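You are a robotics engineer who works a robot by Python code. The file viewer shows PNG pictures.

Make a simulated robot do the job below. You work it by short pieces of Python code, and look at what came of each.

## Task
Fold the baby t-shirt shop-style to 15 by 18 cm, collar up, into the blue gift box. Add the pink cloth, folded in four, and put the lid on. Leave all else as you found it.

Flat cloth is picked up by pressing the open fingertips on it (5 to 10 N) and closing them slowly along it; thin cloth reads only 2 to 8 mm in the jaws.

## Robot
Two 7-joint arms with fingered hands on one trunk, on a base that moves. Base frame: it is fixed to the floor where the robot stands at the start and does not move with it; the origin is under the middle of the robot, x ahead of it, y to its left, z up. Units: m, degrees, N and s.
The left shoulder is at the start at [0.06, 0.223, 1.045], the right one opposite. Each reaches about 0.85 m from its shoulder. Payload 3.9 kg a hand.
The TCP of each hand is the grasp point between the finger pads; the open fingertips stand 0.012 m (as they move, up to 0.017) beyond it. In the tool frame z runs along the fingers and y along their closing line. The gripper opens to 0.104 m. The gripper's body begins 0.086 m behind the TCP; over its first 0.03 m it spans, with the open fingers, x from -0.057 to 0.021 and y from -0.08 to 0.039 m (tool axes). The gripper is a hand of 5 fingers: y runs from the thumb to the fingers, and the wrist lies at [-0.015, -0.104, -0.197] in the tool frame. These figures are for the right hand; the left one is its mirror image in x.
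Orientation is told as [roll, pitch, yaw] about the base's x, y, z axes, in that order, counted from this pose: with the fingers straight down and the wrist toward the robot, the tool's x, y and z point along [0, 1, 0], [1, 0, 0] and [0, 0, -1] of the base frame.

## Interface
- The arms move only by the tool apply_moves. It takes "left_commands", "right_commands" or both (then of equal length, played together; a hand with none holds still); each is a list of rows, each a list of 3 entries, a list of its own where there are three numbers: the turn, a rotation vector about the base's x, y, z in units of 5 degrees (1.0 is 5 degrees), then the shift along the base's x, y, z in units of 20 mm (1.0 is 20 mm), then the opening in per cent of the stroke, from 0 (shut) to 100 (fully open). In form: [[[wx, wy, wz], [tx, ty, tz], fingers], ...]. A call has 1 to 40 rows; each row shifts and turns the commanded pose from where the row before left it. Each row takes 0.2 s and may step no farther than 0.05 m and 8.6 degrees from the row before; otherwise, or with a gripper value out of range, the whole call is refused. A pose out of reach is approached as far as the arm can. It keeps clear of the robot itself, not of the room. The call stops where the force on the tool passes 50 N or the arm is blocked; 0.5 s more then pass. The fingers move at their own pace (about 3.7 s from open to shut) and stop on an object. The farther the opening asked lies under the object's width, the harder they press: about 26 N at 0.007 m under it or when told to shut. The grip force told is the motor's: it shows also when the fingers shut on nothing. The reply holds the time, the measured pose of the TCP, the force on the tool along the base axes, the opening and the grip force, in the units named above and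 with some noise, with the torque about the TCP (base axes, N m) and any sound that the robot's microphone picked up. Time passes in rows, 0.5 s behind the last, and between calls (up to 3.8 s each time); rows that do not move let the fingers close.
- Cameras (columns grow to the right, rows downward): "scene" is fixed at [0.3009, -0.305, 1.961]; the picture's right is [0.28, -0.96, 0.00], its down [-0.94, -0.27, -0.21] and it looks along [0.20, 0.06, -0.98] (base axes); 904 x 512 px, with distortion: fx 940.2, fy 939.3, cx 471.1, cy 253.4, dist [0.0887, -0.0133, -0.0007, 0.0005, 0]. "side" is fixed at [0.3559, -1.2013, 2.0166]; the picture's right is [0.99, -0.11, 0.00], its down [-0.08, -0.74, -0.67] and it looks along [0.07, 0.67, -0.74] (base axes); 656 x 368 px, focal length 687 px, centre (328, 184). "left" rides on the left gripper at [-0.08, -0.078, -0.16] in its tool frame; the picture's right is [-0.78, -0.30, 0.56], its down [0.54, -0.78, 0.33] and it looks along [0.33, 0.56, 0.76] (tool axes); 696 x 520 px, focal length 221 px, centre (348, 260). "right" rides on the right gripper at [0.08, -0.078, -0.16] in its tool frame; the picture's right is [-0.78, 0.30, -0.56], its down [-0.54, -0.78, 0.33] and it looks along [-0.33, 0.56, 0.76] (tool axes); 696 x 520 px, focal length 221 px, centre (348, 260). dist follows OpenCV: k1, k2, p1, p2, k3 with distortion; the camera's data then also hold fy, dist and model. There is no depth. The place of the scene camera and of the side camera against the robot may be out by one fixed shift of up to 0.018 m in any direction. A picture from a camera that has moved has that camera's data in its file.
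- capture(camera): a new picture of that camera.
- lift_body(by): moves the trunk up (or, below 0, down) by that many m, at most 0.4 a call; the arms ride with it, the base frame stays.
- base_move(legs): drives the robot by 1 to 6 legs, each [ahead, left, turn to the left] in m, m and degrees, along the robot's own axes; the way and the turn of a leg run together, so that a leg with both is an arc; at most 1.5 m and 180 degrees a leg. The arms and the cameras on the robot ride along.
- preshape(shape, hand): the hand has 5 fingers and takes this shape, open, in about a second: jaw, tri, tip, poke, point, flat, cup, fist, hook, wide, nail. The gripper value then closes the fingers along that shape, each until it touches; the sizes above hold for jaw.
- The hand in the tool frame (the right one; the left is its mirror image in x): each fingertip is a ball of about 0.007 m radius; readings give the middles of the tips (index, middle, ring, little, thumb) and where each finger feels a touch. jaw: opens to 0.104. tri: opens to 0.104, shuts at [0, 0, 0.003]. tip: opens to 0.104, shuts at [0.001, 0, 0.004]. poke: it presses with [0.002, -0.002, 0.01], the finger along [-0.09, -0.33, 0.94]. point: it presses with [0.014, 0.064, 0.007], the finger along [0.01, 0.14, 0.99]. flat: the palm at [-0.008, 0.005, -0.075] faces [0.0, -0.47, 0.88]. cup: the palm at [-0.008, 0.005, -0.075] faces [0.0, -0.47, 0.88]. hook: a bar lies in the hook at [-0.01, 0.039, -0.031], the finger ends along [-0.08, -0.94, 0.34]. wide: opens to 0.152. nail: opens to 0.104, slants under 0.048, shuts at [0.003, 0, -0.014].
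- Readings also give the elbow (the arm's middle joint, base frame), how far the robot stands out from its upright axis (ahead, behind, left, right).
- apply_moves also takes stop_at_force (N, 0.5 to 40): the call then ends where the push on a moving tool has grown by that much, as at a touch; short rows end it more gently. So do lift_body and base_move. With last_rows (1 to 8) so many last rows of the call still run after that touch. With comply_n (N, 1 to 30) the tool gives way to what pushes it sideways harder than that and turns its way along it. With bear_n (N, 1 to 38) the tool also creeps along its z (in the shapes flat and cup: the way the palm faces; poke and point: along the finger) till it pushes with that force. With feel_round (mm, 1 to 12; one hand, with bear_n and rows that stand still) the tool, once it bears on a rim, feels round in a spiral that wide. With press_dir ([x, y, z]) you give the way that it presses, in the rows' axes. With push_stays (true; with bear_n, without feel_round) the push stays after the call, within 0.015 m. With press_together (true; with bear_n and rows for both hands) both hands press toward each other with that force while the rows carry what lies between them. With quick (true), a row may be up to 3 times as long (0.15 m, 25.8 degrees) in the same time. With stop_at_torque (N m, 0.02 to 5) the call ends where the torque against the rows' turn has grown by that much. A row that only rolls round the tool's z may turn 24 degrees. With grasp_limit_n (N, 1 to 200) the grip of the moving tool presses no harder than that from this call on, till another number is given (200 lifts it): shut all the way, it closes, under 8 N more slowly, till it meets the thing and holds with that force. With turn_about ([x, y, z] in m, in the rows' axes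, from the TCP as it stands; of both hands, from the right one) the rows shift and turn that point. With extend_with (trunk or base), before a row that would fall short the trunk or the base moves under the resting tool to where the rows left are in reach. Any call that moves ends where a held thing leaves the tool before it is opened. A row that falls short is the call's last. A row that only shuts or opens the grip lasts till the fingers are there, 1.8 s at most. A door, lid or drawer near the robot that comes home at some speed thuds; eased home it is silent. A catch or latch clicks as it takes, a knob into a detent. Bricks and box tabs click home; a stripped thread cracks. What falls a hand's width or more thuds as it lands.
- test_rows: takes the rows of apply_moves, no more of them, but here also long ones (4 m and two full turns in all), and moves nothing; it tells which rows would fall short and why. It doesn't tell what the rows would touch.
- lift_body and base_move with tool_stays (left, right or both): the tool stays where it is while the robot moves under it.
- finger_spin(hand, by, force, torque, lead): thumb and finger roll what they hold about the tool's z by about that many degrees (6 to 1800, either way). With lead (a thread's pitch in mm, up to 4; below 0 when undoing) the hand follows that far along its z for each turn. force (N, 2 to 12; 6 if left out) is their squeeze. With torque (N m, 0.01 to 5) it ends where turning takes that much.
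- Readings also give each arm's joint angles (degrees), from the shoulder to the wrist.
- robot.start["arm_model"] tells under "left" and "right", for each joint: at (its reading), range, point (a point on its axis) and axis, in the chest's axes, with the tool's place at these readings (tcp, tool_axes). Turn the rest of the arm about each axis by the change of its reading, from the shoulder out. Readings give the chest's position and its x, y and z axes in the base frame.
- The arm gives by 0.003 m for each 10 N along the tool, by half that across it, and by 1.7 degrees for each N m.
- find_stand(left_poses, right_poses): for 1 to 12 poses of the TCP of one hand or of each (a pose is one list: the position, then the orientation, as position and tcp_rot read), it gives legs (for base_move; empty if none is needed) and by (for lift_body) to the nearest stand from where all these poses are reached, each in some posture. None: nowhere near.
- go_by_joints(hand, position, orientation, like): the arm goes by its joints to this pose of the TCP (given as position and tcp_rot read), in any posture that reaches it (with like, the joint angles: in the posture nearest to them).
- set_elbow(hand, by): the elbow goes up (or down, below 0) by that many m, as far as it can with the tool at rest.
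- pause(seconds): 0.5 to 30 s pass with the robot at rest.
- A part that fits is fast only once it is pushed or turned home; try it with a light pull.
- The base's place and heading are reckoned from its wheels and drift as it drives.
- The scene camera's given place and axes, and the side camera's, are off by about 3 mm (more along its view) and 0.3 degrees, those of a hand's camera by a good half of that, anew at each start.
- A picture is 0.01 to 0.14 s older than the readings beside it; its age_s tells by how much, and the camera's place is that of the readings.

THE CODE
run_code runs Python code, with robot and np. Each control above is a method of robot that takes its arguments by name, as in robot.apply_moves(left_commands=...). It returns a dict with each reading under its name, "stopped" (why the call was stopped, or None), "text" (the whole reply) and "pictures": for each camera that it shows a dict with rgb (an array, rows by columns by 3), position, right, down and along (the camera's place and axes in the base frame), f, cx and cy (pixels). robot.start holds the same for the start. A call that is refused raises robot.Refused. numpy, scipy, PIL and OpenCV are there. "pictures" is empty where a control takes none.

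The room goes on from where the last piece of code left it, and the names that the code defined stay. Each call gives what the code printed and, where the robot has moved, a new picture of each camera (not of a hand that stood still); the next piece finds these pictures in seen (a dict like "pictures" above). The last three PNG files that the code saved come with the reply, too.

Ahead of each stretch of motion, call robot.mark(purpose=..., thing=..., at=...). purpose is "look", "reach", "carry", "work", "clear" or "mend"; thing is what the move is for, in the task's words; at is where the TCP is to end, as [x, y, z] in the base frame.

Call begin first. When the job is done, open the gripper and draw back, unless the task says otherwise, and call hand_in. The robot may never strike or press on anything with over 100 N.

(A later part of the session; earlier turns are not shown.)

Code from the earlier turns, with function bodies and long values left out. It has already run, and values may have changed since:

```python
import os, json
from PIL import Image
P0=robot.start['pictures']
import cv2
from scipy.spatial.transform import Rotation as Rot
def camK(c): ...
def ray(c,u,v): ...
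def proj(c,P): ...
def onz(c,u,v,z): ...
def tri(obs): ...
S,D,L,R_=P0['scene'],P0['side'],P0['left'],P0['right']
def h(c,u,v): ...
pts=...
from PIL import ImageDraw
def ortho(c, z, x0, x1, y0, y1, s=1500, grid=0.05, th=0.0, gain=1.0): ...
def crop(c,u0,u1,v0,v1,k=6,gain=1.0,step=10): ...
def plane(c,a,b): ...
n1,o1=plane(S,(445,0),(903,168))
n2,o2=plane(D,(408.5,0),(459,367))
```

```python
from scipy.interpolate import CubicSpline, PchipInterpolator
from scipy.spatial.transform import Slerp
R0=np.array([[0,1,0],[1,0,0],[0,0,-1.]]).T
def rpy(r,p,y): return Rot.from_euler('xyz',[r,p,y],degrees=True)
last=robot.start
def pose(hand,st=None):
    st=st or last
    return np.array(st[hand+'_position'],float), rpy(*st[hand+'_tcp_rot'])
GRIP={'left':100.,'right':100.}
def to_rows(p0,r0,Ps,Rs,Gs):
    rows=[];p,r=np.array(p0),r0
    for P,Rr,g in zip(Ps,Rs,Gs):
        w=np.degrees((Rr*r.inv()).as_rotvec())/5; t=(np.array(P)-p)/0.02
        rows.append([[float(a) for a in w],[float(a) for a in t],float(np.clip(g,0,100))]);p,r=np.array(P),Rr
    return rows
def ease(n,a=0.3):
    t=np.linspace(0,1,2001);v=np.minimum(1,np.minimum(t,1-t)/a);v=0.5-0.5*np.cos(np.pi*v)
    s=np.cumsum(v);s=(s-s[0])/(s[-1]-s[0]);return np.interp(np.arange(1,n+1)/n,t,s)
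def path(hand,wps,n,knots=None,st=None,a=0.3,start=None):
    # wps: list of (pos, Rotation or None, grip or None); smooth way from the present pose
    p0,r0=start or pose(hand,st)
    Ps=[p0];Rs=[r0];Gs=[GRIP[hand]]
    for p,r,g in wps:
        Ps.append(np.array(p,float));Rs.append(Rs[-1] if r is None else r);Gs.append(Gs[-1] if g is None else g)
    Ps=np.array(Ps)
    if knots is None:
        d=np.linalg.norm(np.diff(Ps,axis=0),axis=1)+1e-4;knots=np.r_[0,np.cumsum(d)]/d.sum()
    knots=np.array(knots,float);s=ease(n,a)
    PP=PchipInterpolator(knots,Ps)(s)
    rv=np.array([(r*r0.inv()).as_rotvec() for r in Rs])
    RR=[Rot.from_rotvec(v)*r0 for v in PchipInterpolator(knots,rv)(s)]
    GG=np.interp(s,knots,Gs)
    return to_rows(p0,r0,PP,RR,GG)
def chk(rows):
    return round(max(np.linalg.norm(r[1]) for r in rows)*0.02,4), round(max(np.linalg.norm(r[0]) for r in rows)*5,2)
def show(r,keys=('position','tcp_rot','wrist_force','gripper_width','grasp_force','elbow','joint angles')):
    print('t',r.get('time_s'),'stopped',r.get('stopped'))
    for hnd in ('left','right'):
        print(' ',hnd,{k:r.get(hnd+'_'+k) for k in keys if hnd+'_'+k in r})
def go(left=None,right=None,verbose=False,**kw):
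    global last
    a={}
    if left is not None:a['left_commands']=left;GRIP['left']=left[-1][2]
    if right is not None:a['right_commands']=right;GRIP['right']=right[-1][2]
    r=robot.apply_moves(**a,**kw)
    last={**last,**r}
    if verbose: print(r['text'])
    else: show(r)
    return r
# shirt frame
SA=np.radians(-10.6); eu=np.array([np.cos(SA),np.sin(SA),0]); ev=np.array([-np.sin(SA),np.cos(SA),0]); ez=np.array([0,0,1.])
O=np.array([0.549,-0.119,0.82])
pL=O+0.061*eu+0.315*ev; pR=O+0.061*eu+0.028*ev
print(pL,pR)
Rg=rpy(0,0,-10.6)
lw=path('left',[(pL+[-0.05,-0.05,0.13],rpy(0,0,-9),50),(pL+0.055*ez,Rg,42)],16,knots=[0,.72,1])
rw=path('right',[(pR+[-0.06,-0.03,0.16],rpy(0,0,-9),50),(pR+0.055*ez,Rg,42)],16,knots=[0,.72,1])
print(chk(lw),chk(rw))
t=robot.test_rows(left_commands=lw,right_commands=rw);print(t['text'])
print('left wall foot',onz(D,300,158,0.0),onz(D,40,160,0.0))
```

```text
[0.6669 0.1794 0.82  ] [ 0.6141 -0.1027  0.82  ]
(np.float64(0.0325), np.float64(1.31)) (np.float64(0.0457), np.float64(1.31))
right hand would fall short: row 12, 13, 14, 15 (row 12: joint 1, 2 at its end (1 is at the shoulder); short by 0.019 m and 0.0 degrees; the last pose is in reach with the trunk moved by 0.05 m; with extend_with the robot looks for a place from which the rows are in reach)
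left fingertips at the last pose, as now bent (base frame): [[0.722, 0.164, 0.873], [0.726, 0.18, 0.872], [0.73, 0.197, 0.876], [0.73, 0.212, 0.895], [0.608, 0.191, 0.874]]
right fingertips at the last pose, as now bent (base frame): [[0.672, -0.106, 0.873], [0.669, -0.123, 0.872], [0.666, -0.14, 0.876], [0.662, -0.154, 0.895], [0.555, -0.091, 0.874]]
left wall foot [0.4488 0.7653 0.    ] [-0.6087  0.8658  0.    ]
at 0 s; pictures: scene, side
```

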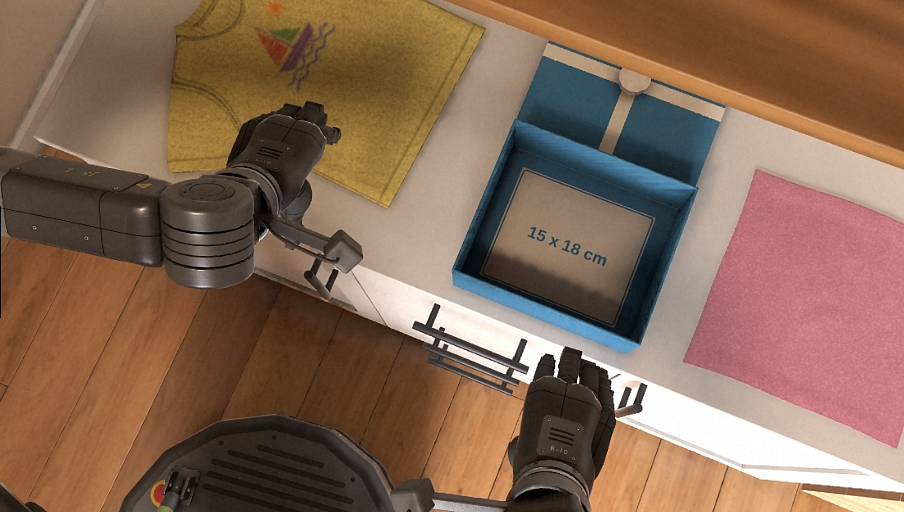

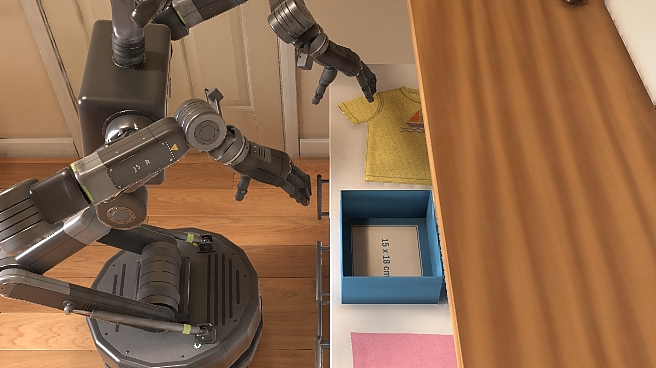

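```python
from scipy.optimize import least_squares
AM=robot.start['arm_model']
def chest(st=None):
    st=st or last
    return np.array(st['chest position'],float), np.array(st['chest axes'],float).T
def fk(hand,q,ch=None,pts=False):
    m=AM[hand];cp,cR=ch or chest()
    R=np.eye(3);t=np.zeros(3);out=[]
    for i in range(7):
        p=np.array(m['point'][i]);a=np.array(m['axis'][i]);a=a/np.linalg.norm(a)
        out.append(cp+cR@(R@p+t))
        Ri=Rot.from_rotvec(a*np.radians(q[i]-m['at'][i])).as_matrix()
        t=R@(p-Ri@p)+t;R=R@Ri
    P=cp+cR@(R@np.array(m['tcp'])+t);T=cR@R@np.array(m['tool_axes']).T
    Rr=Rot.from_matrix(T@R0.T)
    return (P,Rr,np.array(out)) if pts else (P,Rr)
def ik(hand,P,Rr,q0,ch=None,w=2e-4,margin=3,qref=None):
    rg=np.array(AM[hand]['range']);lo,hi=rg[:,0]+margin,rg[:,1]-margin
    q0=np.clip(np.array(q0,float),lo+1e-3,hi-1e-3);qr=q0 if qref is None else np.array(qref)
    def f(q):
        p,r=fk(hand,q,ch);return np.r_[p-P,0.3*(r*Rr.inv()).as_rotvec(),w*np.radians(q-qr)*10]
    s=least_squares(f,q0,bounds=(lo,hi),x_scale=30)
    e=f(s.x);return s.x,np.linalg.norm(e[:3]),np.degrees(np.linalg.norm(e[3:6])/0.3)
for hnd in('left','right'):
    p,r,J=fk(hnd,last[hnd+'_joint angles'],pts=True);print(p,r.as_euler('xyz',degrees=True));print(J)
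rng=np.random.default_rng(0)
def sols(hand,P,Rr,n=40,ch=None):
    rg=np.array(AM[hand]['range']);out=[]
    for i in range(n):
        q,e,er=ik(hand,P,Rr,rng.uniform(rg[:,0],rg[:,1]),ch,w=2e-5)
        if e<0.002 and er<0.5:
            J=fk(hand,q,ch,pts=True)[2];out.append((np.min(np.minimum(q-rg[:,0],rg[:,1]-q)),q,J[3]))
    out.sort(key=lambda a:-a[0]);return out
for hnd,P in(('left',pL),('right',pR)):
    print(hnd)
    for m,q,el in sols(hnd,P+0.055*ez,Rg)[:14]: print(round(m),np.round(q),el)
```

```text
[ 0.4975 -0.074   1.04  ] [ 0.0611 -0.048   0.0454]
[[ 0.0598  0.1536  1.0453]
 [ 0.0598  0.2231  1.0453]
 [ 0.1501  0.2327  1.0829]
 [ 0.3615  0.2355  1.1741]
 [ 0.384   0.1426  1.1994]
 [ 0.3928 -0.0593  1.2372]
 [ 0.426  -0.0593  1.1934]]
[ 0.3302 -0.3551  1.0667] [ 0.0825 -0.0263  0.056 ]
[[ 0.0598 -0.1535  1.0453]
 [ 0.0599 -0.223   1.0452]
 [ 0.0223 -0.3016  1.0908]
 [-0.0486 -0.4867  1.208 ]
 [ 0.0422 -0.4588  1.2353]
 [ 0.2257 -0.3705  1.2639]
 [ 0.2589 -0.3704  1.22  ]]
left
48 [ 96.  37. -79.  80.  65. -67.  35.] [0.3342 0.4029 1.0317]
48 [109.  37. -99.  80.  75. -57.  39.] [0.3314 0.4036 1.0834]
42 [ 89.  35. -67.  80.  59. -73.  32.] [0.3357 0.3952 0.9999]
33 [ 114.   36. -108.   80. -100.   52. -139.] [0.3301 0.3989 1.1073]
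32 [ 78.  29. -47.  80.  47. -83.  24.] [0.338  0.3672 0.947 ]
32 [ 113.   36. -106.   80. -101.   53. -140.] [0.3304 0.4005 1.1008]
28 [ 120.   34. -119.   80.  -94.   46. -138.] [0.3284 0.3895 1.1345]
28 [ 73.  24. -37.  80.  40. -87.  20.] [0.3388 0.3462 0.9237]
23 [  88.   34.  -65.   80. -122.   74. -149.] [0.3359 0.3936 0.9954]
18 [ 65.   4.  -7.  80.  13. -97.  -1.] [0.3395 0.2453 0.8747]
17 [ 65.  -2.   0.  80.   5. -98.  -7.] [0.339  0.2145 0.8727]
7 [  70.   20.  -30.   80. -146.   90. -165.] [0.3393 0.3256 0.9068]
3 [ 133.   24. -144.   80.  106.  -30.   39.] [0.3241 0.3434 1.1984]
right
36 [ 119.   26. -111.   92. -111.   69.  -96.] [ 0.3496 -0.3482  1.1355]
33 [ 120.   25. -114.   92.   70.  -67.   84.] [ 0.3482 -0.3453  1.1436]
32 [ 121.   25. -115.   92.   71.  -66.   85.] [ 0.3474 -0.3434  1.1481]
27 [ 124.   23. -120.   92.   73.  -63.   86.] [ 0.3446 -0.3363  1.1631]
20 [ 129.   20. -127.   92. -102.   57.  -93.] [ 0.3392 -0.3218  1.1866]
19 [ 129.   20. -128.   92.   78.  -57.   87.] [ 0.3387 -0.3206  1.1885]
15 [  80.   22.  -56.   92.   35. -100.   60.] [ 0.3553 -0.3283  0.9483]
15 [ 132.   18. -132.   92.   81.  -53.   88.] [ 0.3346 -0.3091  1.2031]
8 [  58.  -12.  -10.   92.  -17. -107.   16.] [ 0.3116 -0.1494  0.8478]
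7 [  66.    8.  -32.   92.   12. -108.   40.] [ 0.3398 -0.2574  0.8773]
7 [  59.   -8.  -14.   92.  -12. -108.   20.] [ 0.3174 -0.1706  0.8486]
7 [  65.    6.  -29.   92.    8. -108.   37.] [ 0.3369 -0.2454  0.8706]
7 [  58.  -16.   -6.   92.  -22. -105.   12.] [ 0.3058 -0.1288  0.8492]
6 [  61.   -2.  -20.   92.   -3. -109.   28.] [ 0.3264 -0.2042  0.8545]
at 0 s; pictures: none, as the robot has not moved
```

```python
q0=np.array(last['right_joint angles'])
qg,e,er=ik('right',pR+0.075*ez,Rg,[108,28,-95,92,60,-78,78]);print(qg,e,er)
for s in np.linspace(0,1,11):
    p,r,J=fk('right',q0+(qg-q0)*s,pts=True);print(round(s,1),p,np.round(r.as_euler('xyz',degrees=True)),'elbow',J[3],'wrist',J[5])
# margins along the planned fold
for hnd,P,q in(('left',pL,[100,37,-85,80,68,-64,36]),('right',pR,qg)):
    for du,dz,pit in[(0,0.011,0),(-0.02,0.15,-10),(-0.08,0.29,-25),(0.08,0.14,-20),(-0.06,0.015,-20)]:
        q,e,er=ik(hnd,P+du*eu+dz*ez,rpy(0,pit,-8),q);J=fk(hnd,q,pts=True)[2];print(hnd,np.round(q),round(e,4),J[3],J[5])
```

```text
[109.1791  28.0371 -94.4724  91.6251  62.1568 -80.0789  77.1907] 6.577832821223436e-07 0.00019167691530113857
0.0 [ 0.3302 -0.3551  1.0667] [ 0. -0.  0.] elbow [-0.0486 -0.4867  1.208 ] wrist [ 0.2257 -0.3705  1.2639]
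0.1 [ 0.3546 -0.3753  1.0505] [ 9. -1. -5.] elbow [-0.0291 -0.5175  1.1597] wrist [ 0.2435 -0.4131  1.241 ]
0.2 [ 0.3843 -0.3828  1.0258] [17.  1. -8.] elbow [ 0.0021 -0.5386  1.1145] wrist [ 0.2721 -0.4404  1.2106]
0.3 [ 0.4184 -0.3754  0.9968] [ 23.   3. -10.] elbow [ 0.0434 -0.5495  1.0755] wrist [ 0.3102 -0.4491  1.1783]
0.4 [ 0.4545 -0.3529  0.9676] [ 27.   7. -10.] elbow [ 0.0921 -0.5497  1.0456] wrist [ 0.3542 -0.438   1.1486]
0.5 [ 0.4898 -0.3177  0.9412] [ 27.  10. -10.] elbow [ 0.1451 -0.5395  1.0265] wrist [ 0.3996 -0.4077  1.1251]
0.6 [ 0.5217 -0.2739  0.9193] [26. 12. -9.] elbow [ 0.1988 -0.5193  1.0192] wrist [ 0.4411 -0.3609  1.1089]
0.7 [ 0.5491 -0.2263  0.9027] [22. 13. -9.] elbow [ 0.2496 -0.49    1.0236] wrist [ 0.4744 -0.3016  1.0998]
0.8 [ 0.5724 -0.1799  0.8922] [ 15.  12. -10.] elbow [ 0.2943 -0.4527  1.0384] wrist [ 0.497  -0.2347  1.0956]
0.9 [ 0.5934 -0.1382  0.8889] [  8.   7. -10.] elbow [ 0.3301 -0.4086  1.0619] wrist [ 0.508  -0.1654  1.0939]
1.0 [ 0.6141 -0.1027  0.895 ] [  0.  -0. -11.] elbow [ 0.3549 -0.3594  1.0914] wrist [ 0.5087 -0.0983  1.0923]
left [ 96.  37. -87.  81.  63. -61.  42.] 0.0 [0.3335 0.4036 1.0275] [0.5656 0.2087 1.0283]
left [107.  43. -81.  93.  63. -68.  45.] 0.0 [0.3112 0.4318 1.0772] [0.5136 0.2169 1.1461]
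left [117.  51. -74. 107.  62. -74.  50.] 0.0 [0.2692 0.4662 1.115 ] [0.4141 0.2336 1.2446]
left [102.  33. -82.  74.  54. -53.  42.] 0.0 [0.3459 0.3836 1.059 ] [0.5836 0.2025 1.1097]
left [ 85.  53. -82. 111.  30. -56.  66.] 0.0 [0.2668 0.4725 0.993 ] [0.446  0.2282 0.9847]
right [103.  29. -98.  93.  56. -74.  79.] 0.0 [ 0.3564 -0.3632  1.0598] [ 0.5086 -0.1031  1.0283]
right [116.  31. -92. 102.  58. -84.  80.] 0.0 [ 0.3403 -0.3739  1.1251] [ 0.4566 -0.0949  1.1462]
right [130.  31. -86. 112.  59. -96.  84.] 0.0 [ 0.3111 -0.3733  1.1938] [ 0.3571 -0.0781  1.2447]
right [112.  28. -96.  87.  46. -71.  77.] 0.0 [ 0.3531 -0.3576  1.106 ] [ 0.5266 -0.1093  1.1097]
right [ 101.   32. -103.  117.   28.  -87.  102.] 0.0 [ 0.3493 -0.3778  1.0449] [ 0.3891 -0.0835  0.9847]
at 0 s; pictures: none, as the robot has not moved
```

```python
pm=np.array([0.565,-0.125,1.02])
qm,e,er=ik('right',pm,Rg,[115,30,-92,100,62,-88,78]);print(qm,e,er)
for s in np.linspace(0,1,6):
    p,r,J=fk('right',q0+(qm-q0)*s,pts=True);print(round(s,1),p,np.round(r.as_euler('xyz',degrees=True)),'elbow',J[3],'wrist',J[5])
robot.mark(purpose='reach',thing='baby t-shirt',at=list(map(float,pL+0.055*ez)))
r=go(left=lw,verbose=True)
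```

```text
[120.2505  32.8402 -85.9034  97.2108  73.0972 -92.7047  72.7674] 3.189914850157574e-06 0.0007864341073912074
0.0 [ 0.3302 -0.3551  1.0667] [ 0. -0.  0.] elbow [-0.0486 -0.4867  1.208 ] wrist [ 0.2257 -0.3705  1.2639]
0.2 [ 0.3699 -0.3765  1.0409] [16. -0. -7.] elbow [-0.0051 -0.537   1.1158] wrist [ 0.2577 -0.4336  1.2258]
0.4 [ 0.4284 -0.3482  1.0085] [25.  5. -7.] elbow [ 0.0813 -0.5505  1.0533] wrist [ 0.3265 -0.4343  1.1881]
0.6 [ 0.488  -0.2788  0.9913] [25.  9. -6.] elbow [ 0.1852 -0.5263  1.0392] wrist [ 0.4036 -0.3686  1.1781]
0.8 [ 0.5333 -0.1955  0.9945] [15.  9. -6.] elbow [ 0.276  -0.4683  1.0752] wrist [ 0.4534 -0.2539  1.1952]
1.0 [ 0.565 -0.125  1.02 ] [  0.  -0. -11.] elbow [ 0.3278 -0.3839  1.1457] wrist [ 0.4595 -0.1206  1.2173]
time_s: 4.2
left_position: [0.6657, 0.1808, 0.876]
left_tcp_rot: [0.0, 0.2, -10.5]
left_wrist_force: [0.0, 0.4, 0.0]
left_torque: [-0.04, 0.01, -0.01]
left_gripper_width: 0.0443
left_grasp_force: 0.1
left_shape: jaw
left_fingertips: [[-0.0043, 0.0292, 0.0044], [0.0116, 0.0284, 0.0039], [0.0269, 0.0304, 0.0006], [0.0414, 0.0326, -0.0124], [-0.0012, -0.0295, 0.0033]]
left_joint angles: [99.9, 37.4, -84.7, 80.6, 68.1, -64.4, 36.5]
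left_elbow: [0.332, 0.406, 1.048]
right_position: [0.3318, -0.3574, 1.0648]
right_tcp_rot: [0.2, 0.1, 0.0]
right_wrist_force: [-0.1, -0.1, -0.1]
right_torque: [0.02, -0.02, 0.0]
right_gripper_width: 0.1037
right_grasp_force: 0.0
right_shape: jaw
right_fingertips: [[0.0058, 0.0578, 0.0027], [-0.0107, 0.0593, 0.0041], [-0.0275, 0.0591, -0.0004], [-0.0426, 0.0579, -0.0187], [-0.0005, -0.0591, 0.0026]]
right_joint angles: [49.4, 126.7, -8.5, 128.2, 118.0, -64.6, 28.2]
right_elbow: [-0.048, -0.487, 1.208]
left joints allow a turn about the tool's z of: [80.0, -110.0]
trunk travel left (down, up): [-0.17, 0.221]
robot x, y, heading: [0.0056, 0.0018, 0.1]
stands out: [0.73, 0.42, 0.48, 0.57]
chest position: [0.0211, -0.0008, 1.0525]
chest axes: [[0.9848, 0.0002, -0.1735], [0.0, 1.0, 0.0007], [0.1735, -0.0007, 0.9848]]
at 4 s; pictures: scene, left, side
```

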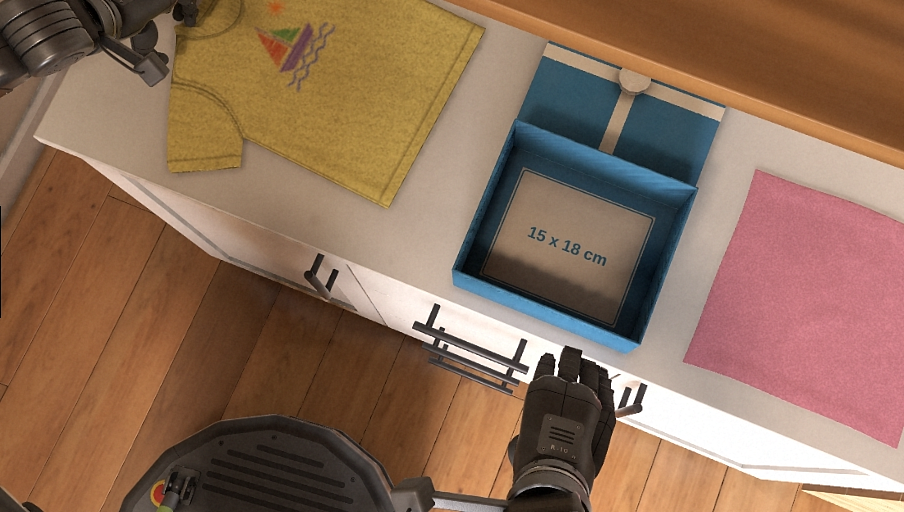

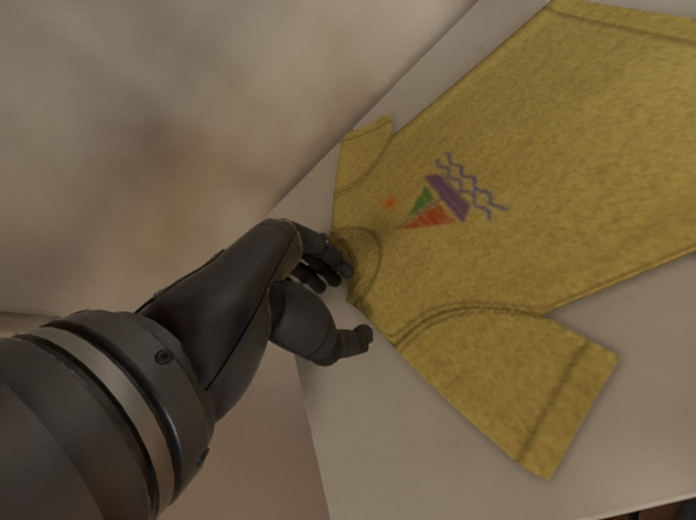

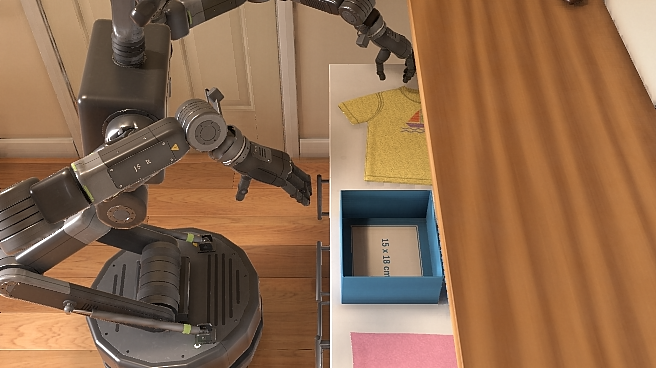

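```python
P1=dict(seen)
robot.mark(purpose='reach',thing='baby t-shirt',at=list(map(float,pR+0.055*ez)))
r=robot.go_by_joints(hand='right',position=list(map(float,pm)),orientation=[0,0,-10.6],like=list(map(float,qm)))
last={**last,**r};show(r)
if r['stopped'] is None and np.linalg.norm(np.array(r['right_position'])-pm)<0.01:
    rw=path('right',[(pR+0.055*ez,Rg,42)],9)
    r=go(right=rw)
```

```text
t 8.6 stopped None
  left {'position': [0.6661, 0.1814, 0.8761], 'tcp_rot': [-0.1, 0.2, -10.5], 'wrist_force': [0.2, 0.1, 0.1], 'gripper_width': 0.0443, 'grasp_force': 0.1, 'elbow': [0.331, 0.407, 1.053], 'joint angles': [100.8, 37.7, -86.2, 81.0, 68.7, -63.7, 37.1]}
  right {'position': [0.5652, -0.1251, 1.02], 'tcp_rot': [0.0, 0.3, -10.7], 'wrist_force': [0.1, -0.1, 0.0], 'gripper_width': 0.1037, 'grasp_force': 0.0, 'elbow': [0.331, -0.384, 1.136], 'joint angles': [117.5, 32.8, -82.1, 97.5, 71.3, -95.3, 72.2]}
t 10.9 stopped None
  left {'position': [0.666, 0.1816, 0.8762], 'tcp_rot': [-0.1, 0.2, -10.5], 'wrist_force': [0.2, -0.1, 0.2], 'gripper_width': 0.0443, 'grasp_force': 0.0, 'elbow': [0.331, 0.408, 1.052], 'joint angles': [101.1, 37.8, -86.1, 81.2, 68.8, -63.9, 37.2]}
  right {'position': [0.6134, -0.1018, 0.8746], 'tcp_rot': [0.2, 0.0, -10.6], 'wrist_force': [-0.1, -0.1, 0.0], 'gripper_width': 0.0389, 'grasp_force': 0.0, 'elbow': [0.356, -0.363, 1.064], 'joint angles': [103.6, 28.6, -90.0, 93.1, 57.2, -82.2, 77.2]}
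at 11 s; pictures: scene, right, side
```

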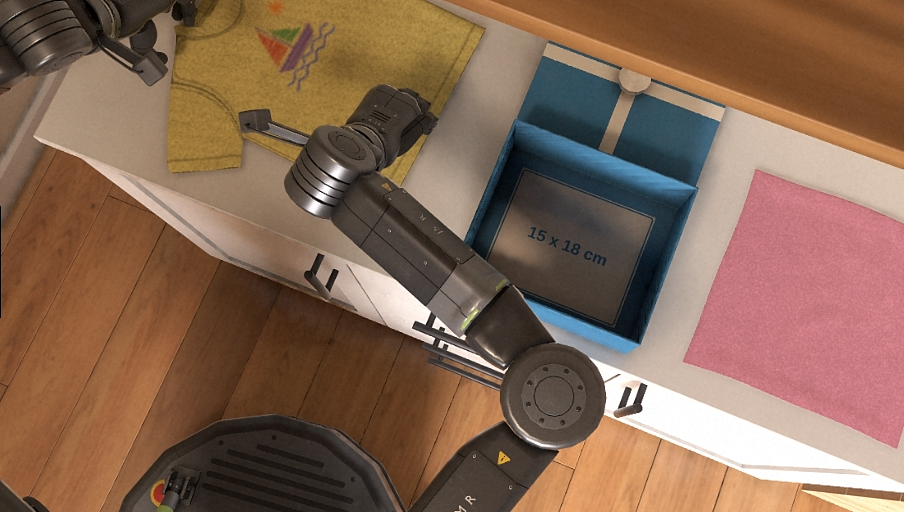

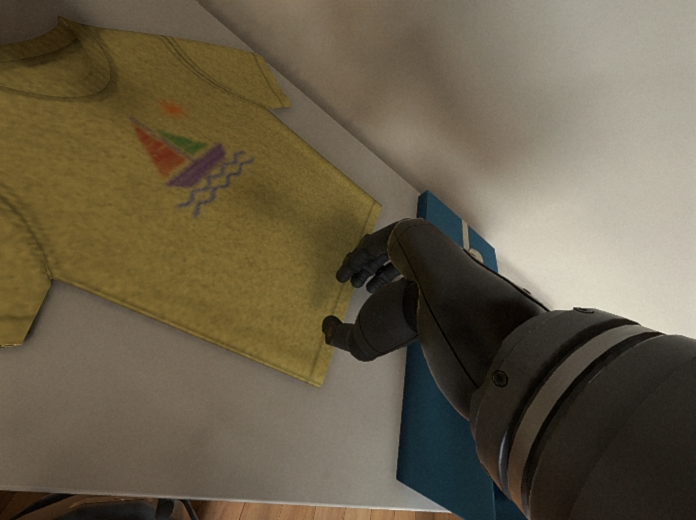

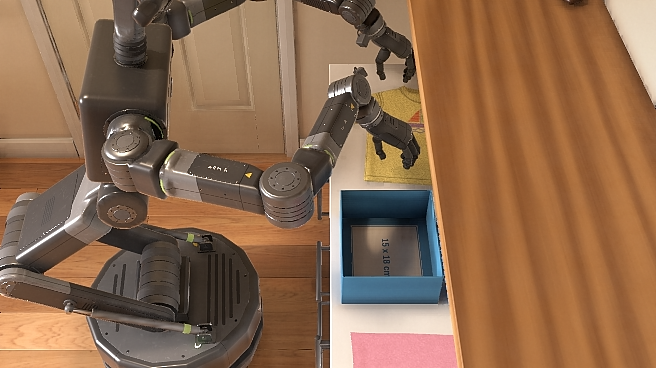

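```python
def cap(n):
    r=robot.capture(camera=n)
    return r['pictures'][n] if 'pictures' in r else r
L1=cap('left');R1=cap('right')
for nm,c in(('L1',L1),('R1',R1)):
    ortho(c,0.82,0.45,1.0,-0.25,0.3,s=1700,gain=1.4).save(f'o_{nm}.png')
crop(R1,0,400,0,400,k=4,gain=1.5,step=20).save('c.png')
```

```text
at 11 s; pictures: o_L1.png, o_R1.png, c.png
```

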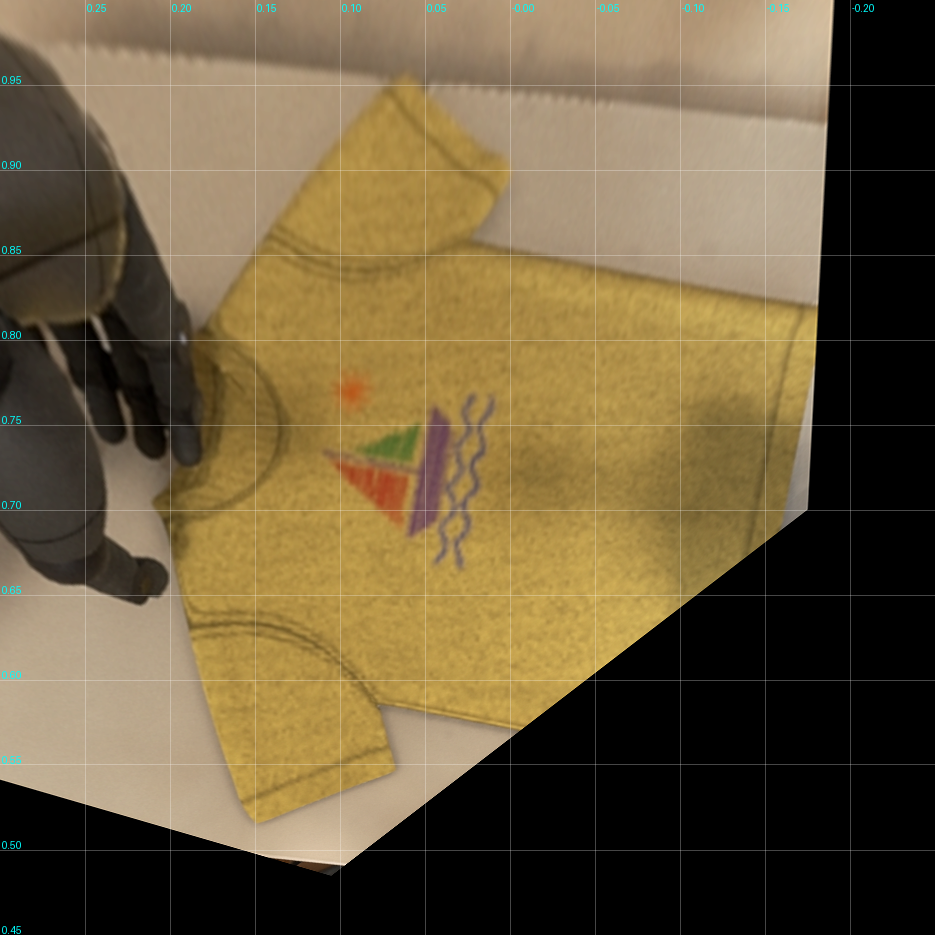

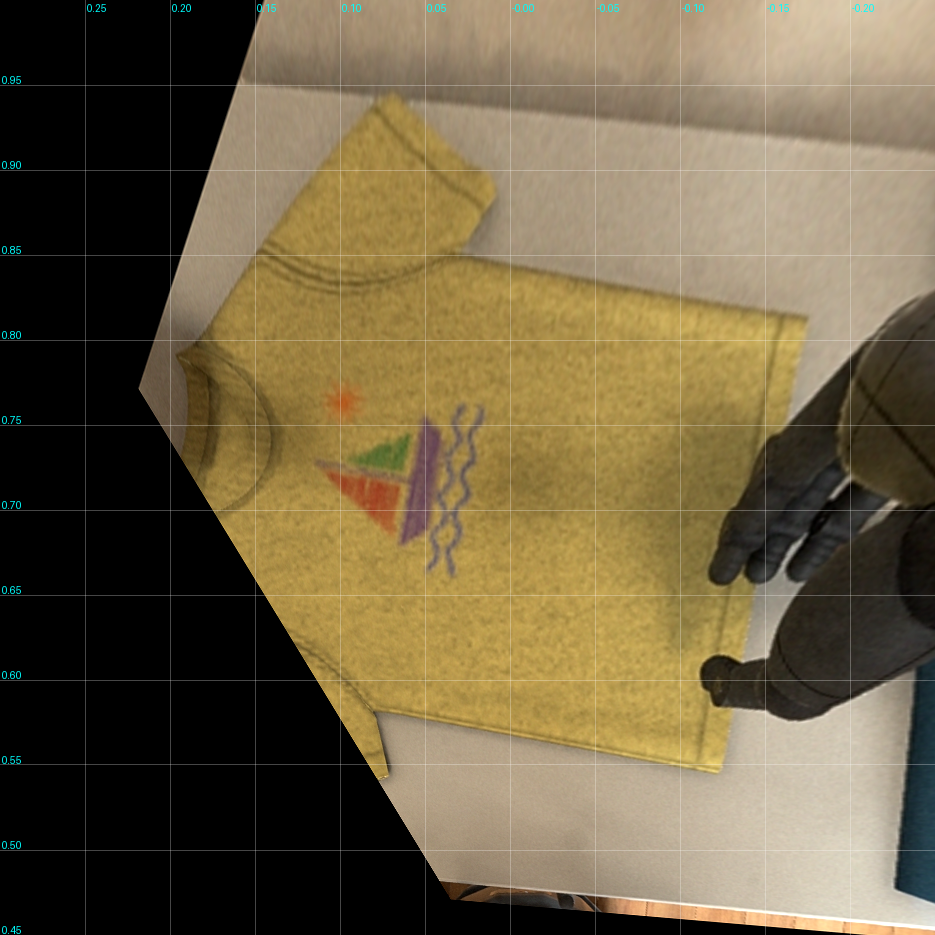

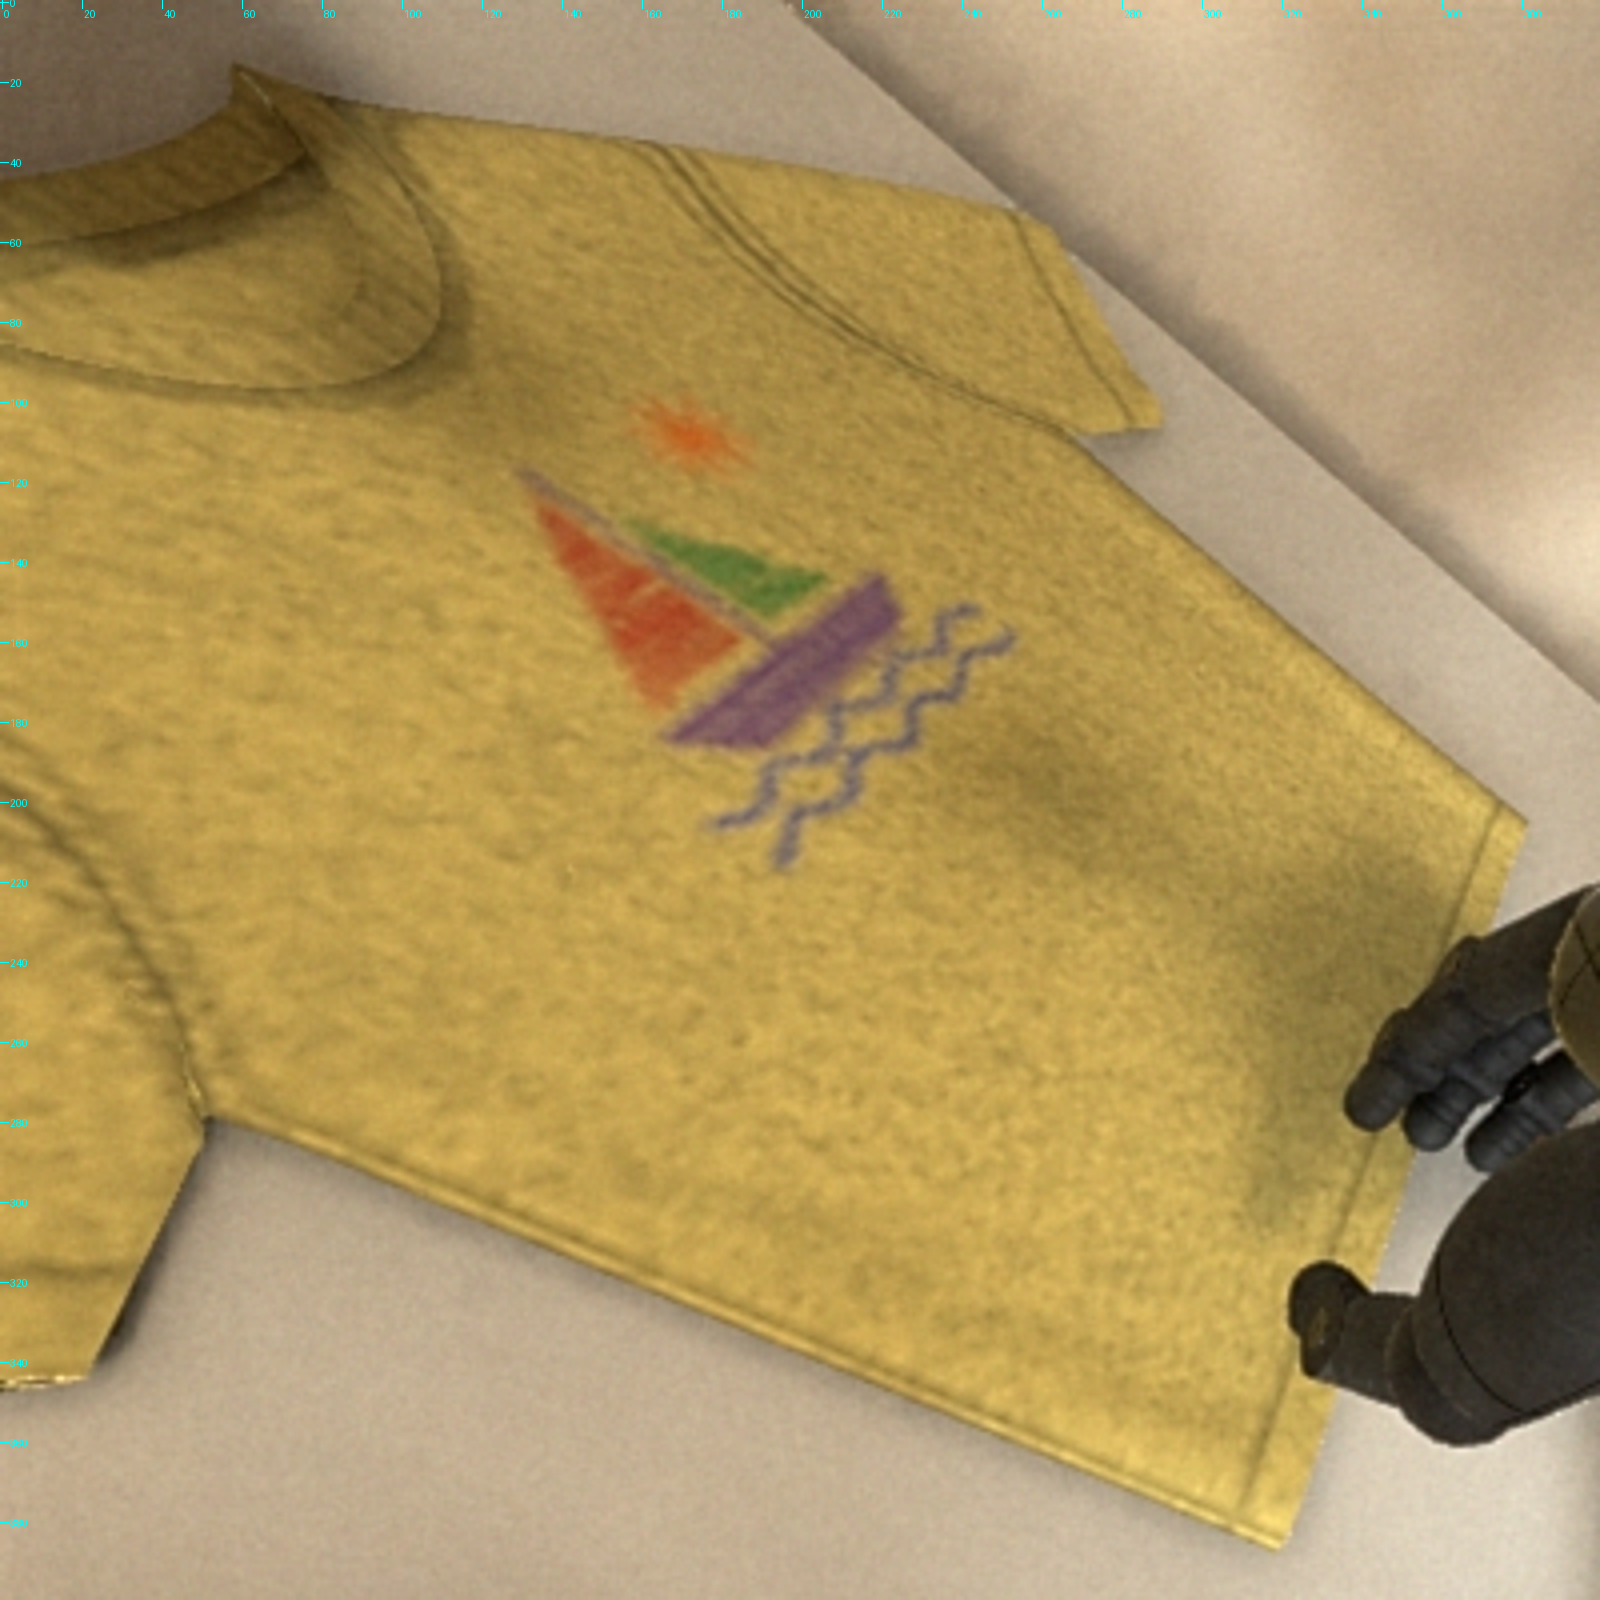

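```python
def patch(c,P,half=0.022,s=2000):
    n=int(2*half*s);a=half-(np.arange(n)+.5)/s
    X,Y=np.meshgrid(P[0]+a,P[1]+a,indexing='ij')
    uv=proj(c,np.stack([X.ravel(),Y.ravel(),np.full(X.size,P[2])],1)).astype(np.float32)
    H,W=c['rgb'].shape[:2]
    ok=(uv[:,0].min()>0)&(uv[:,0].max()<W-1)&(uv[:,1].min()>0)&(uv[:,1].max()<H-1)
    im=cv2.remap(c['rgb'],uv[:,0].reshape(n,n),uv[:,1].reshape(n,n),cv2.INTER_CUBIC).astype(np.float32)+4
    ch=im/im.sum(2,keepdims=True); ch=cv2.GaussianBlur(ch,(0,0),2.5)
    return ch,ok
def match(cref,c,P,s=2000):
    t,ok=patch(cref,P,0.014);b,ok2=patch(c,P,0.034)
    ok2=patch(c,P,0.014)[1]
    if not(ok and ok2):return None
    m=cv2.matchTemplate(b,t,cv2.TM_CCOEFF_NORMED);_,mx,_,(j,i)=cv2.minMaxLoc(m)
    if mx<0.88 or min(i,j)==0 or max(i,j)==m.shape[0]-1:return None
    c0=(m.shape[0]-1)/2
    return proj(c,P+[-(i-c0)/s,-(j-c0)/s,0])[0],mx
IM={'S':P1['scene'],'D':P1['side'],'L0':P0['left'],'R0':P0['right'],'L1':L1,'R1':R1}
kind={'S':'scene','D':'side','L0':'left','R0':'right','L1':'left','R1':'right'}
feat={'sun':(0.762,0.098,'R1'),'mast':(0.722,0.100,'R1'),'boatN':(0.684,0.06,'R1'),'boatF':(0.748,0.05,'R1'),'hemN':(0.547,-0.122,'R1'),'hemF':(0.811,-0.173,'R1'),
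'pitN':(0.584,0.077,'L1'),'slN1':(0.546,0.069,'L1'),'slN2':(0.518,0.149,'L1'),'pitF':(0.847,0.029,'R1'),'slF1':(0.884,0.011,'R1'),'neckN':(0.703,0.206,'L1')}
obs=[]
for k,(x,y,ref) in feat.items():
    P=np.array([x,y,0.823]);o=[(ref,proj(IM[ref],P)[0])]
    for n,c in IM.items():
        if n!=ref:
            m=match(IM[ref],c,P)
            if m is not None:o.append((n,m[0]))
    print(k,[a for a,_ in o]);obs.append((k,o))
nm={id(S):'S',id(D):'D',id(L):'L0',id(R_):'R0'}
for k in ['box top NL','box top FL','box top NR','box top FR','box bot NL','box bot NR','knob','pink NL','lid FL','lid FR']:
    obs.append((k,[(nm[id(c)],np.array([u,v])) for c,u,v in pts[k]]))
CK=['scene','side','left','right']
def corr(c,k,x):
    i=CK.index(k);d=x[6*i:6*i+6];A=np.array([c['right'],c['down'],c['along']]).T
    A2=A@Rot.from_rotvec(d[3:]).as_matrix();c=dict(c)
    c['position']=np.array(c['position'])+A@d[:3]+(x[24:27] if i<2 else 0)
    c['right'],c['down'],c['along']=A2.T;return c
def ba(obs,extra=None):
    X0=np.array([tri([(IM[n],*uv) for n,uv in o])[0] for k,o in obs])
    sig=np.r_[[.003,.003,.005,.005,.005,.005]*2,[.0017,.0017,.0025,.003,.003,.003]*2,[.01]*3]
    def f(x):
        C={n:corr(c,kind[n],x) for n,c in IM.items()};X=x[27:].reshape(-1,3);r=[x[:27]/sig]
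        for (k,o),P in zip(obs,X):
            for n,uv in o:r.append((proj(C[n],P)[0]-uv)/0.7)
        if extra:r.append(extra(X))
        return np.concatenate(r)
    s=least_squares(f,np.r_[np.zeros(27),X0.ravel()],loss='soft_l1',x_scale=0.003)
    return s
obs=[(k,o) for k,o in obs if len(o)>1]
s=ba(obs);CAL=s.x[:27];print(CAL[:24].reshape(4,6),CAL[24:]);print('rms',np.sqrt(np.mean(s.fun[27:]**2))*0.7)
PT={k:p for (k,o),p in zip(obs,s.x[27:].reshape(-1,3))}
for k,p in PT.items():print(k,p)
```

```text
sun ['R1', 'R0', 'L1']
mast ['R1', 'S', 'R0', 'L1']
boatN ['R1', 'S', 'D', 'L0', 'R0', 'L1']
boatF ['R1', 'S', 'R0', 'L1']
hemN ['R1', 'S', 'D', 'L0', 'R0']
hemF ['R1', 'S', 'L0', 'R0']
pitN ['L1', 'S', 'D', 'R0', 'R1']
slN1 ['L1', 'S', 'D', 'R0']
slN2 ['L1', 'S', 'D']
pitF ['R1', 'L0', 'R0', 'L1']
slF1 ['R1', 'L0', 'R0', 'L1']
neckN ['L1', 'S', 'D']
[[-0.      0.0015 -0.0003  0.0008 -0.0005 -0.0005]
 [ 0.0006 -0.      0.0013  0.0042  0.0007  0.0002]
 [ 0.0008  0.0017 -0.0001 -0.004   0.0049 -0.001 ]
 [ 0.001  -0.0016 -0.0001 -0.005   0.0051  0.0015]] [-0.0109 -0.0008 -0.0066]
rms 0.33164617596055196
sun [0.7637 0.0956 0.8234]
mast [0.7235 0.0976 0.8239]
boatN [0.6852 0.0579 0.8242]
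boatF [0.7492 0.0477 0.824 ]
hemN [ 0.5473 -0.1235  0.8234]
hemF [ 0.8093 -0.1745  0.826 ]
pitN [0.5813 0.0769 0.8224]
slN1 [0.5434 0.0696 0.8243]
slN2 [0.5157 0.1487 0.8243]
pitF [0.8494 0.0261 0.823 ]
slF1 [0.882 0.008 0.826]
neckN [0.6972 0.2052 0.8247]
box top NL [ 0.4772 -0.2297  0.9161]
box top FL [ 0.6695 -0.2498  0.9141]
box top NR [ 0.4535 -0.4518  0.916 ]
box top FR [ 0.6456 -0.4718  0.9147]
box bot NL [ 0.4756 -0.2289  0.826 ]
box bot NR [ 0.4539 -0.4524  0.8237]
knob [ 0.7768 -0.373   0.864 ]
pink NL [ 0.4636 -0.5185  0.822 ]
lid FL [ 0.8981 -0.268   0.8421]
lid FR [ 0.8589 -0.4932  0.8519]
at 11 s; pictures: none, as the robot has not moved
```

```python
def C_(c,k): return corr(c,k,CAL)
def capc(n): return C_(cap(n),n)
SA=np.radians(-10.6)
HC=np.array([0.6783,-0.149,0.8235])
gL=HC-0.074*eu+0.312*ev; gR=HC-0.074*eu+0.028*ev
print(gL,gR)
def still(n,g): return [[[0,0,0],[0,0,0],float(g)] for _ in range(n)]
def grip_rows(gs): return [[[0,0,0],[0,0,0],float(g)] for g in gs]
robot.mark(purpose='reach',thing='baby t-shirt',at=list(map(float,gL+0.011*ez)))
r=go(left=path('left',[(gL+0.016*ez,Rg,42)],6),right=path('right',[(gR+0.016*ez,Rg,42)],6))
r=go(left=still(6,42),right=still(6,42),bear_n=7,verbose=True)
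```

```text
[0.663  0.1713 0.8235] [ 0.6107 -0.1079  0.8235]
t 13.1 stopped None
  left {'position': [0.6633, 0.1698, 0.8392], 'tcp_rot': [0.1, -0.2, -10.5], 'wrist_force': [-0.1, 0.1, 0.2], 'gripper_width': 0.0443, 'grasp_force': 0.1, 'elbow': [0.333, 0.404, 1.034], 'joint angles': [97.4, 37.0, -87.2, 82.6, 64.3, -61.1, 40.8]}
  right {'position': [0.6113, -0.1083, 0.84], 'tcp_rot': [-0.3, -0.2, -10.6], 'wrist_force': [-0.1, -0.3, 0.3], 'gripper_width': 0.0435, 'grasp_force': 0.1, 'elbow': [0.354, -0.367, 1.05], 'joint angles': [101.1, 29.6, -92.6, 94.2, 54.0, -79.6, 79.3]}
time_s: 14.8
left_position: [0.6637, 0.1695, 0.8328]
left_tcp_rot: [0.1, -0.5, -10.4]
left_wrist_force: [-0.8, 0.5, 8.4]
left_mean force: [-0.15, 0.4, 4.01]
left_torque: [0.02, 0.15, 0.0]
left_gripper_width: 0.0432
left_grasp_force: 0.1
left_shape: jaw
left_fingertips: [[-0.006, 0.029, 0.0044], [0.0116, 0.0284, 0.0039], [0.0269, 0.0304, 0.0006], [0.0414, 0.0326, -0.0124], [-0.0012, -0.0295, 0.0033]]
left_joint angles: [96.5, 36.8, -87.2, 82.0, 63.5, -60.3, 40.9]
left_elbow: [0.334, 0.403, 1.03]
right_position: [0.6115, -0.1081, 0.8329]
right_tcp_rot: [-0.1, -0.3, -10.7]
right_wrist_force: [-0.2, -0.5, 8.0]
right_mean force: [-0.04, -0.43, 4.46]
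right_torque: [0.04, 0.08, 0.01]
right_gripper_width: 0.044
right_grasp_force: 0.0
right_shape: jaw
right_fingertips: [[0.0056, 0.0284, 0.0037], [-0.0111, 0.0292, 0.0038], [-0.0261, 0.0302, -0.0002], [-0.0437, 0.0306, -0.0126], [-0.0002, -0.0299, 0.0032]]
right_joint angles: [100.1, 29.5, -92.7, 93.7, 53.2, -78.8, 79.5]
right_elbow: [0.355, -0.367, 1.045]
left joints allow a turn about the tool's z of: [80.0, -110.0]
right joints allow a turn about the tool's z of: [110.0, -140.0]
trunk travel left (down, up): [-0.17, 0.221]
robot x, y, heading: [0.0056, 0.0018, 0.1]
stands out: [0.73, 0.43, 0.47, 0.43]
chest position: [0.0214, 0.0002, 1.0518]
chest axes: [[0.9847, 0.0, -0.1744], [0.0, 1.0, -0.0002], [0.1744, 0.0002, 0.9847]]
at 15 s; pictures: scene, right, left, side
```

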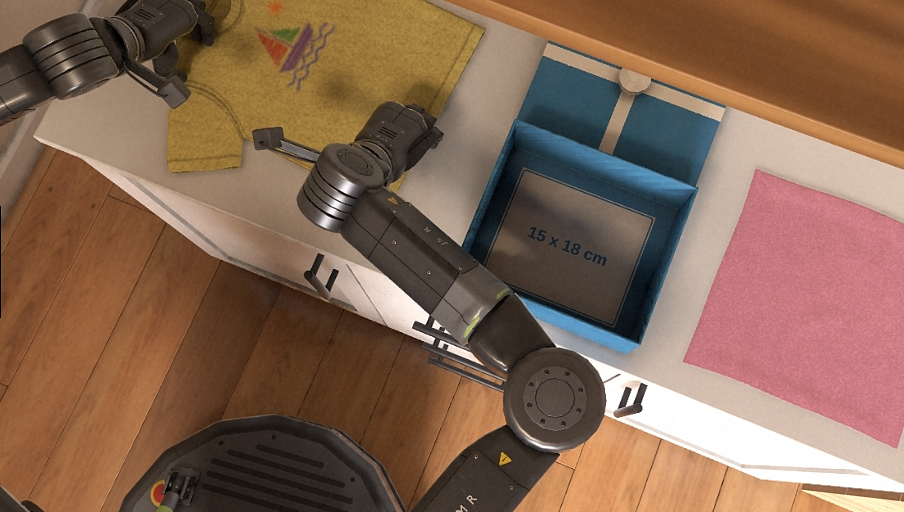

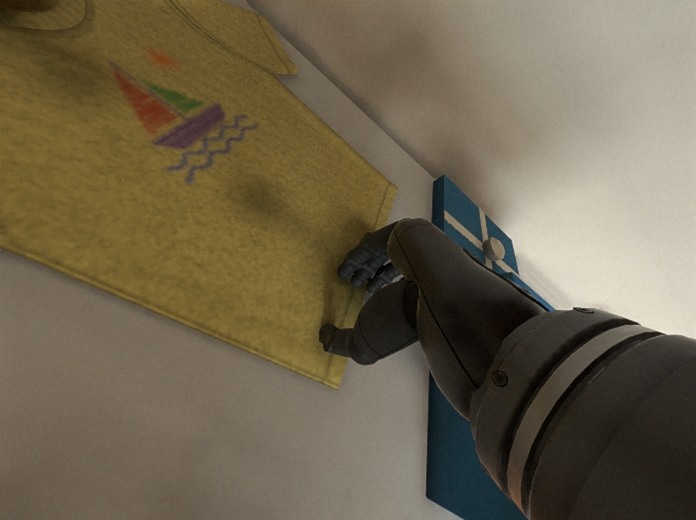

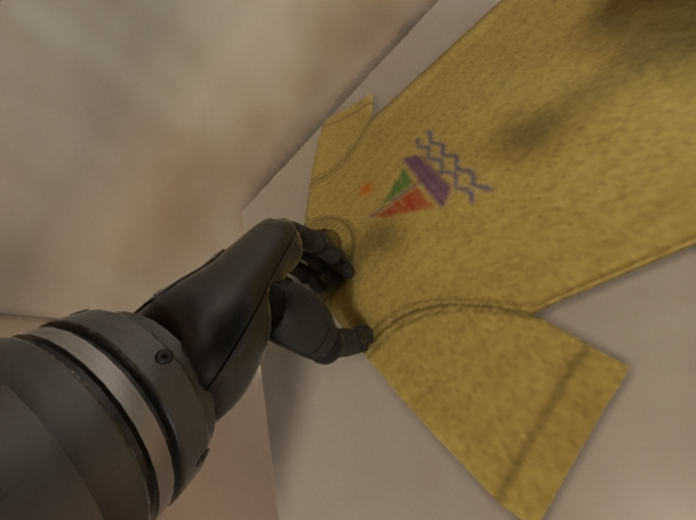

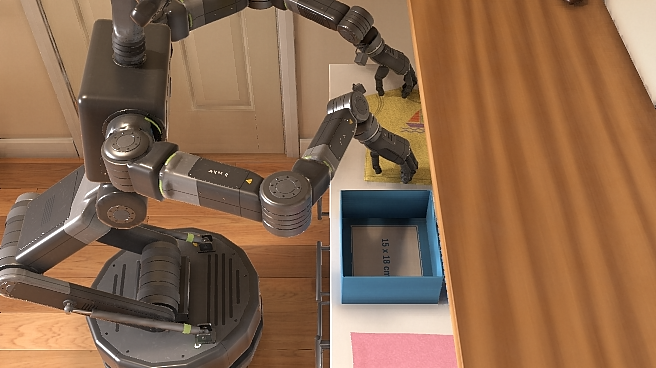

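```python
gs=[37,32,27,22,17,12,0,0,0]
r=go(left=grip_rows(gs),right=grip_rows(gs),bear_n=7,verbose=True)
a=crop(r['pictures']['right'],230,470,170,410,k=4,gain=1.6,step=20);b=crop(r['pictures']['left'],230,470,170,410,k=4,gain=1.6,step=20)
def side_by_side(ims,name):
    W=sum(i.width for i in ims);H=max(i.height for i in ims);I=Image.new('RGB',(W,H));x=0
    for i in ims:I.paste(i,(x,0));x+=i.width
    I.save(name)
side_by_side([b,a],'c.png')
```

```text
time_s: 19.6
left_position: [0.6646, 0.1708, 0.8321]
left_tcp_rot: [0.0, -0.8, -10.4]
left_wrist_force: [0.6, 1.0, 8.1]
left_mean force: [0.46, 0.11, 6.75]
left_torque: [-0.04, -0.01, 0.03]
left_gripper_width: 0.0059
left_grasp_force: 26.0
left_shape: jaw
left_fingertips: [[-0.0102, 0.0103, 0.0038], [0.0101, 0.0102, 0.0027], [0.027, 0.0051, -0.0005], [0.0428, 0.0058, -0.0112], [-0.0031, -0.0053, 0.001]]
left_joint angles: [96.2, 36.9, -87.0, 82.1, 63.1, -60.1, 41.0]
left_elbow: [0.333, 0.404, 1.029]
right_position: [0.6119, -0.1069, 0.8322]
right_tcp_rot: [0.0, -0.6, -10.5]
right_wrist_force: [-0.1, 1.5, 6.7]
right_mean force: [0.3, -0.18, 6.78]
right_torque: [0.02, -0.09, 0.03]
right_gripper_width: 0.0059
right_grasp_force: 25.8
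right_shape: jaw
right_fingertips: [[0.0023, 0.0103, 0.0026], [-0.011, 0.0067, 0.0022], [-0.026, 0.0066, -0.0001], [-0.0432, 0.0065, -0.0131], [-0.0001, -0.0037, 0.0005]]
right_joint angles: [99.9, 29.5, -92.7, 93.9, 52.7, -78.7, 79.7]
right_elbow: [0.355, -0.367, 1.044]
left joints allow a turn about the tool's z of: [80.0, -110.0]
right joints allow a turn about the tool's z of: [110.0, -140.0]
trunk travel left (down, up): [-0.17, 0.221]
robot x, y, heading: [0.0056, 0.0018, 0.1]
stands out: [0.72, 0.42, 0.47, 0.43]
chest position: [0.0217, 0.0008, 1.0518]
chest axes: [[0.9846, 0.0002, -0.1748], [-0.0003, 1.0, -0.0007], [0.1748, 0.0008, 0.9846]]
Traceback (most recent call last):
  File "code12", line 4, in <module>
    a=crop(r['pictures']['right'],230,470,170,410,k=4,gain=1.6,step=20);b=crop(r['pictures']['left'],230,470,170,410,k=4,gain=1.6,step=20)
           ~~~~~~~~~~~~~^^^^^^^^^
KeyError: 'right'
at 20 s; pictures: scene, right, left, side
```

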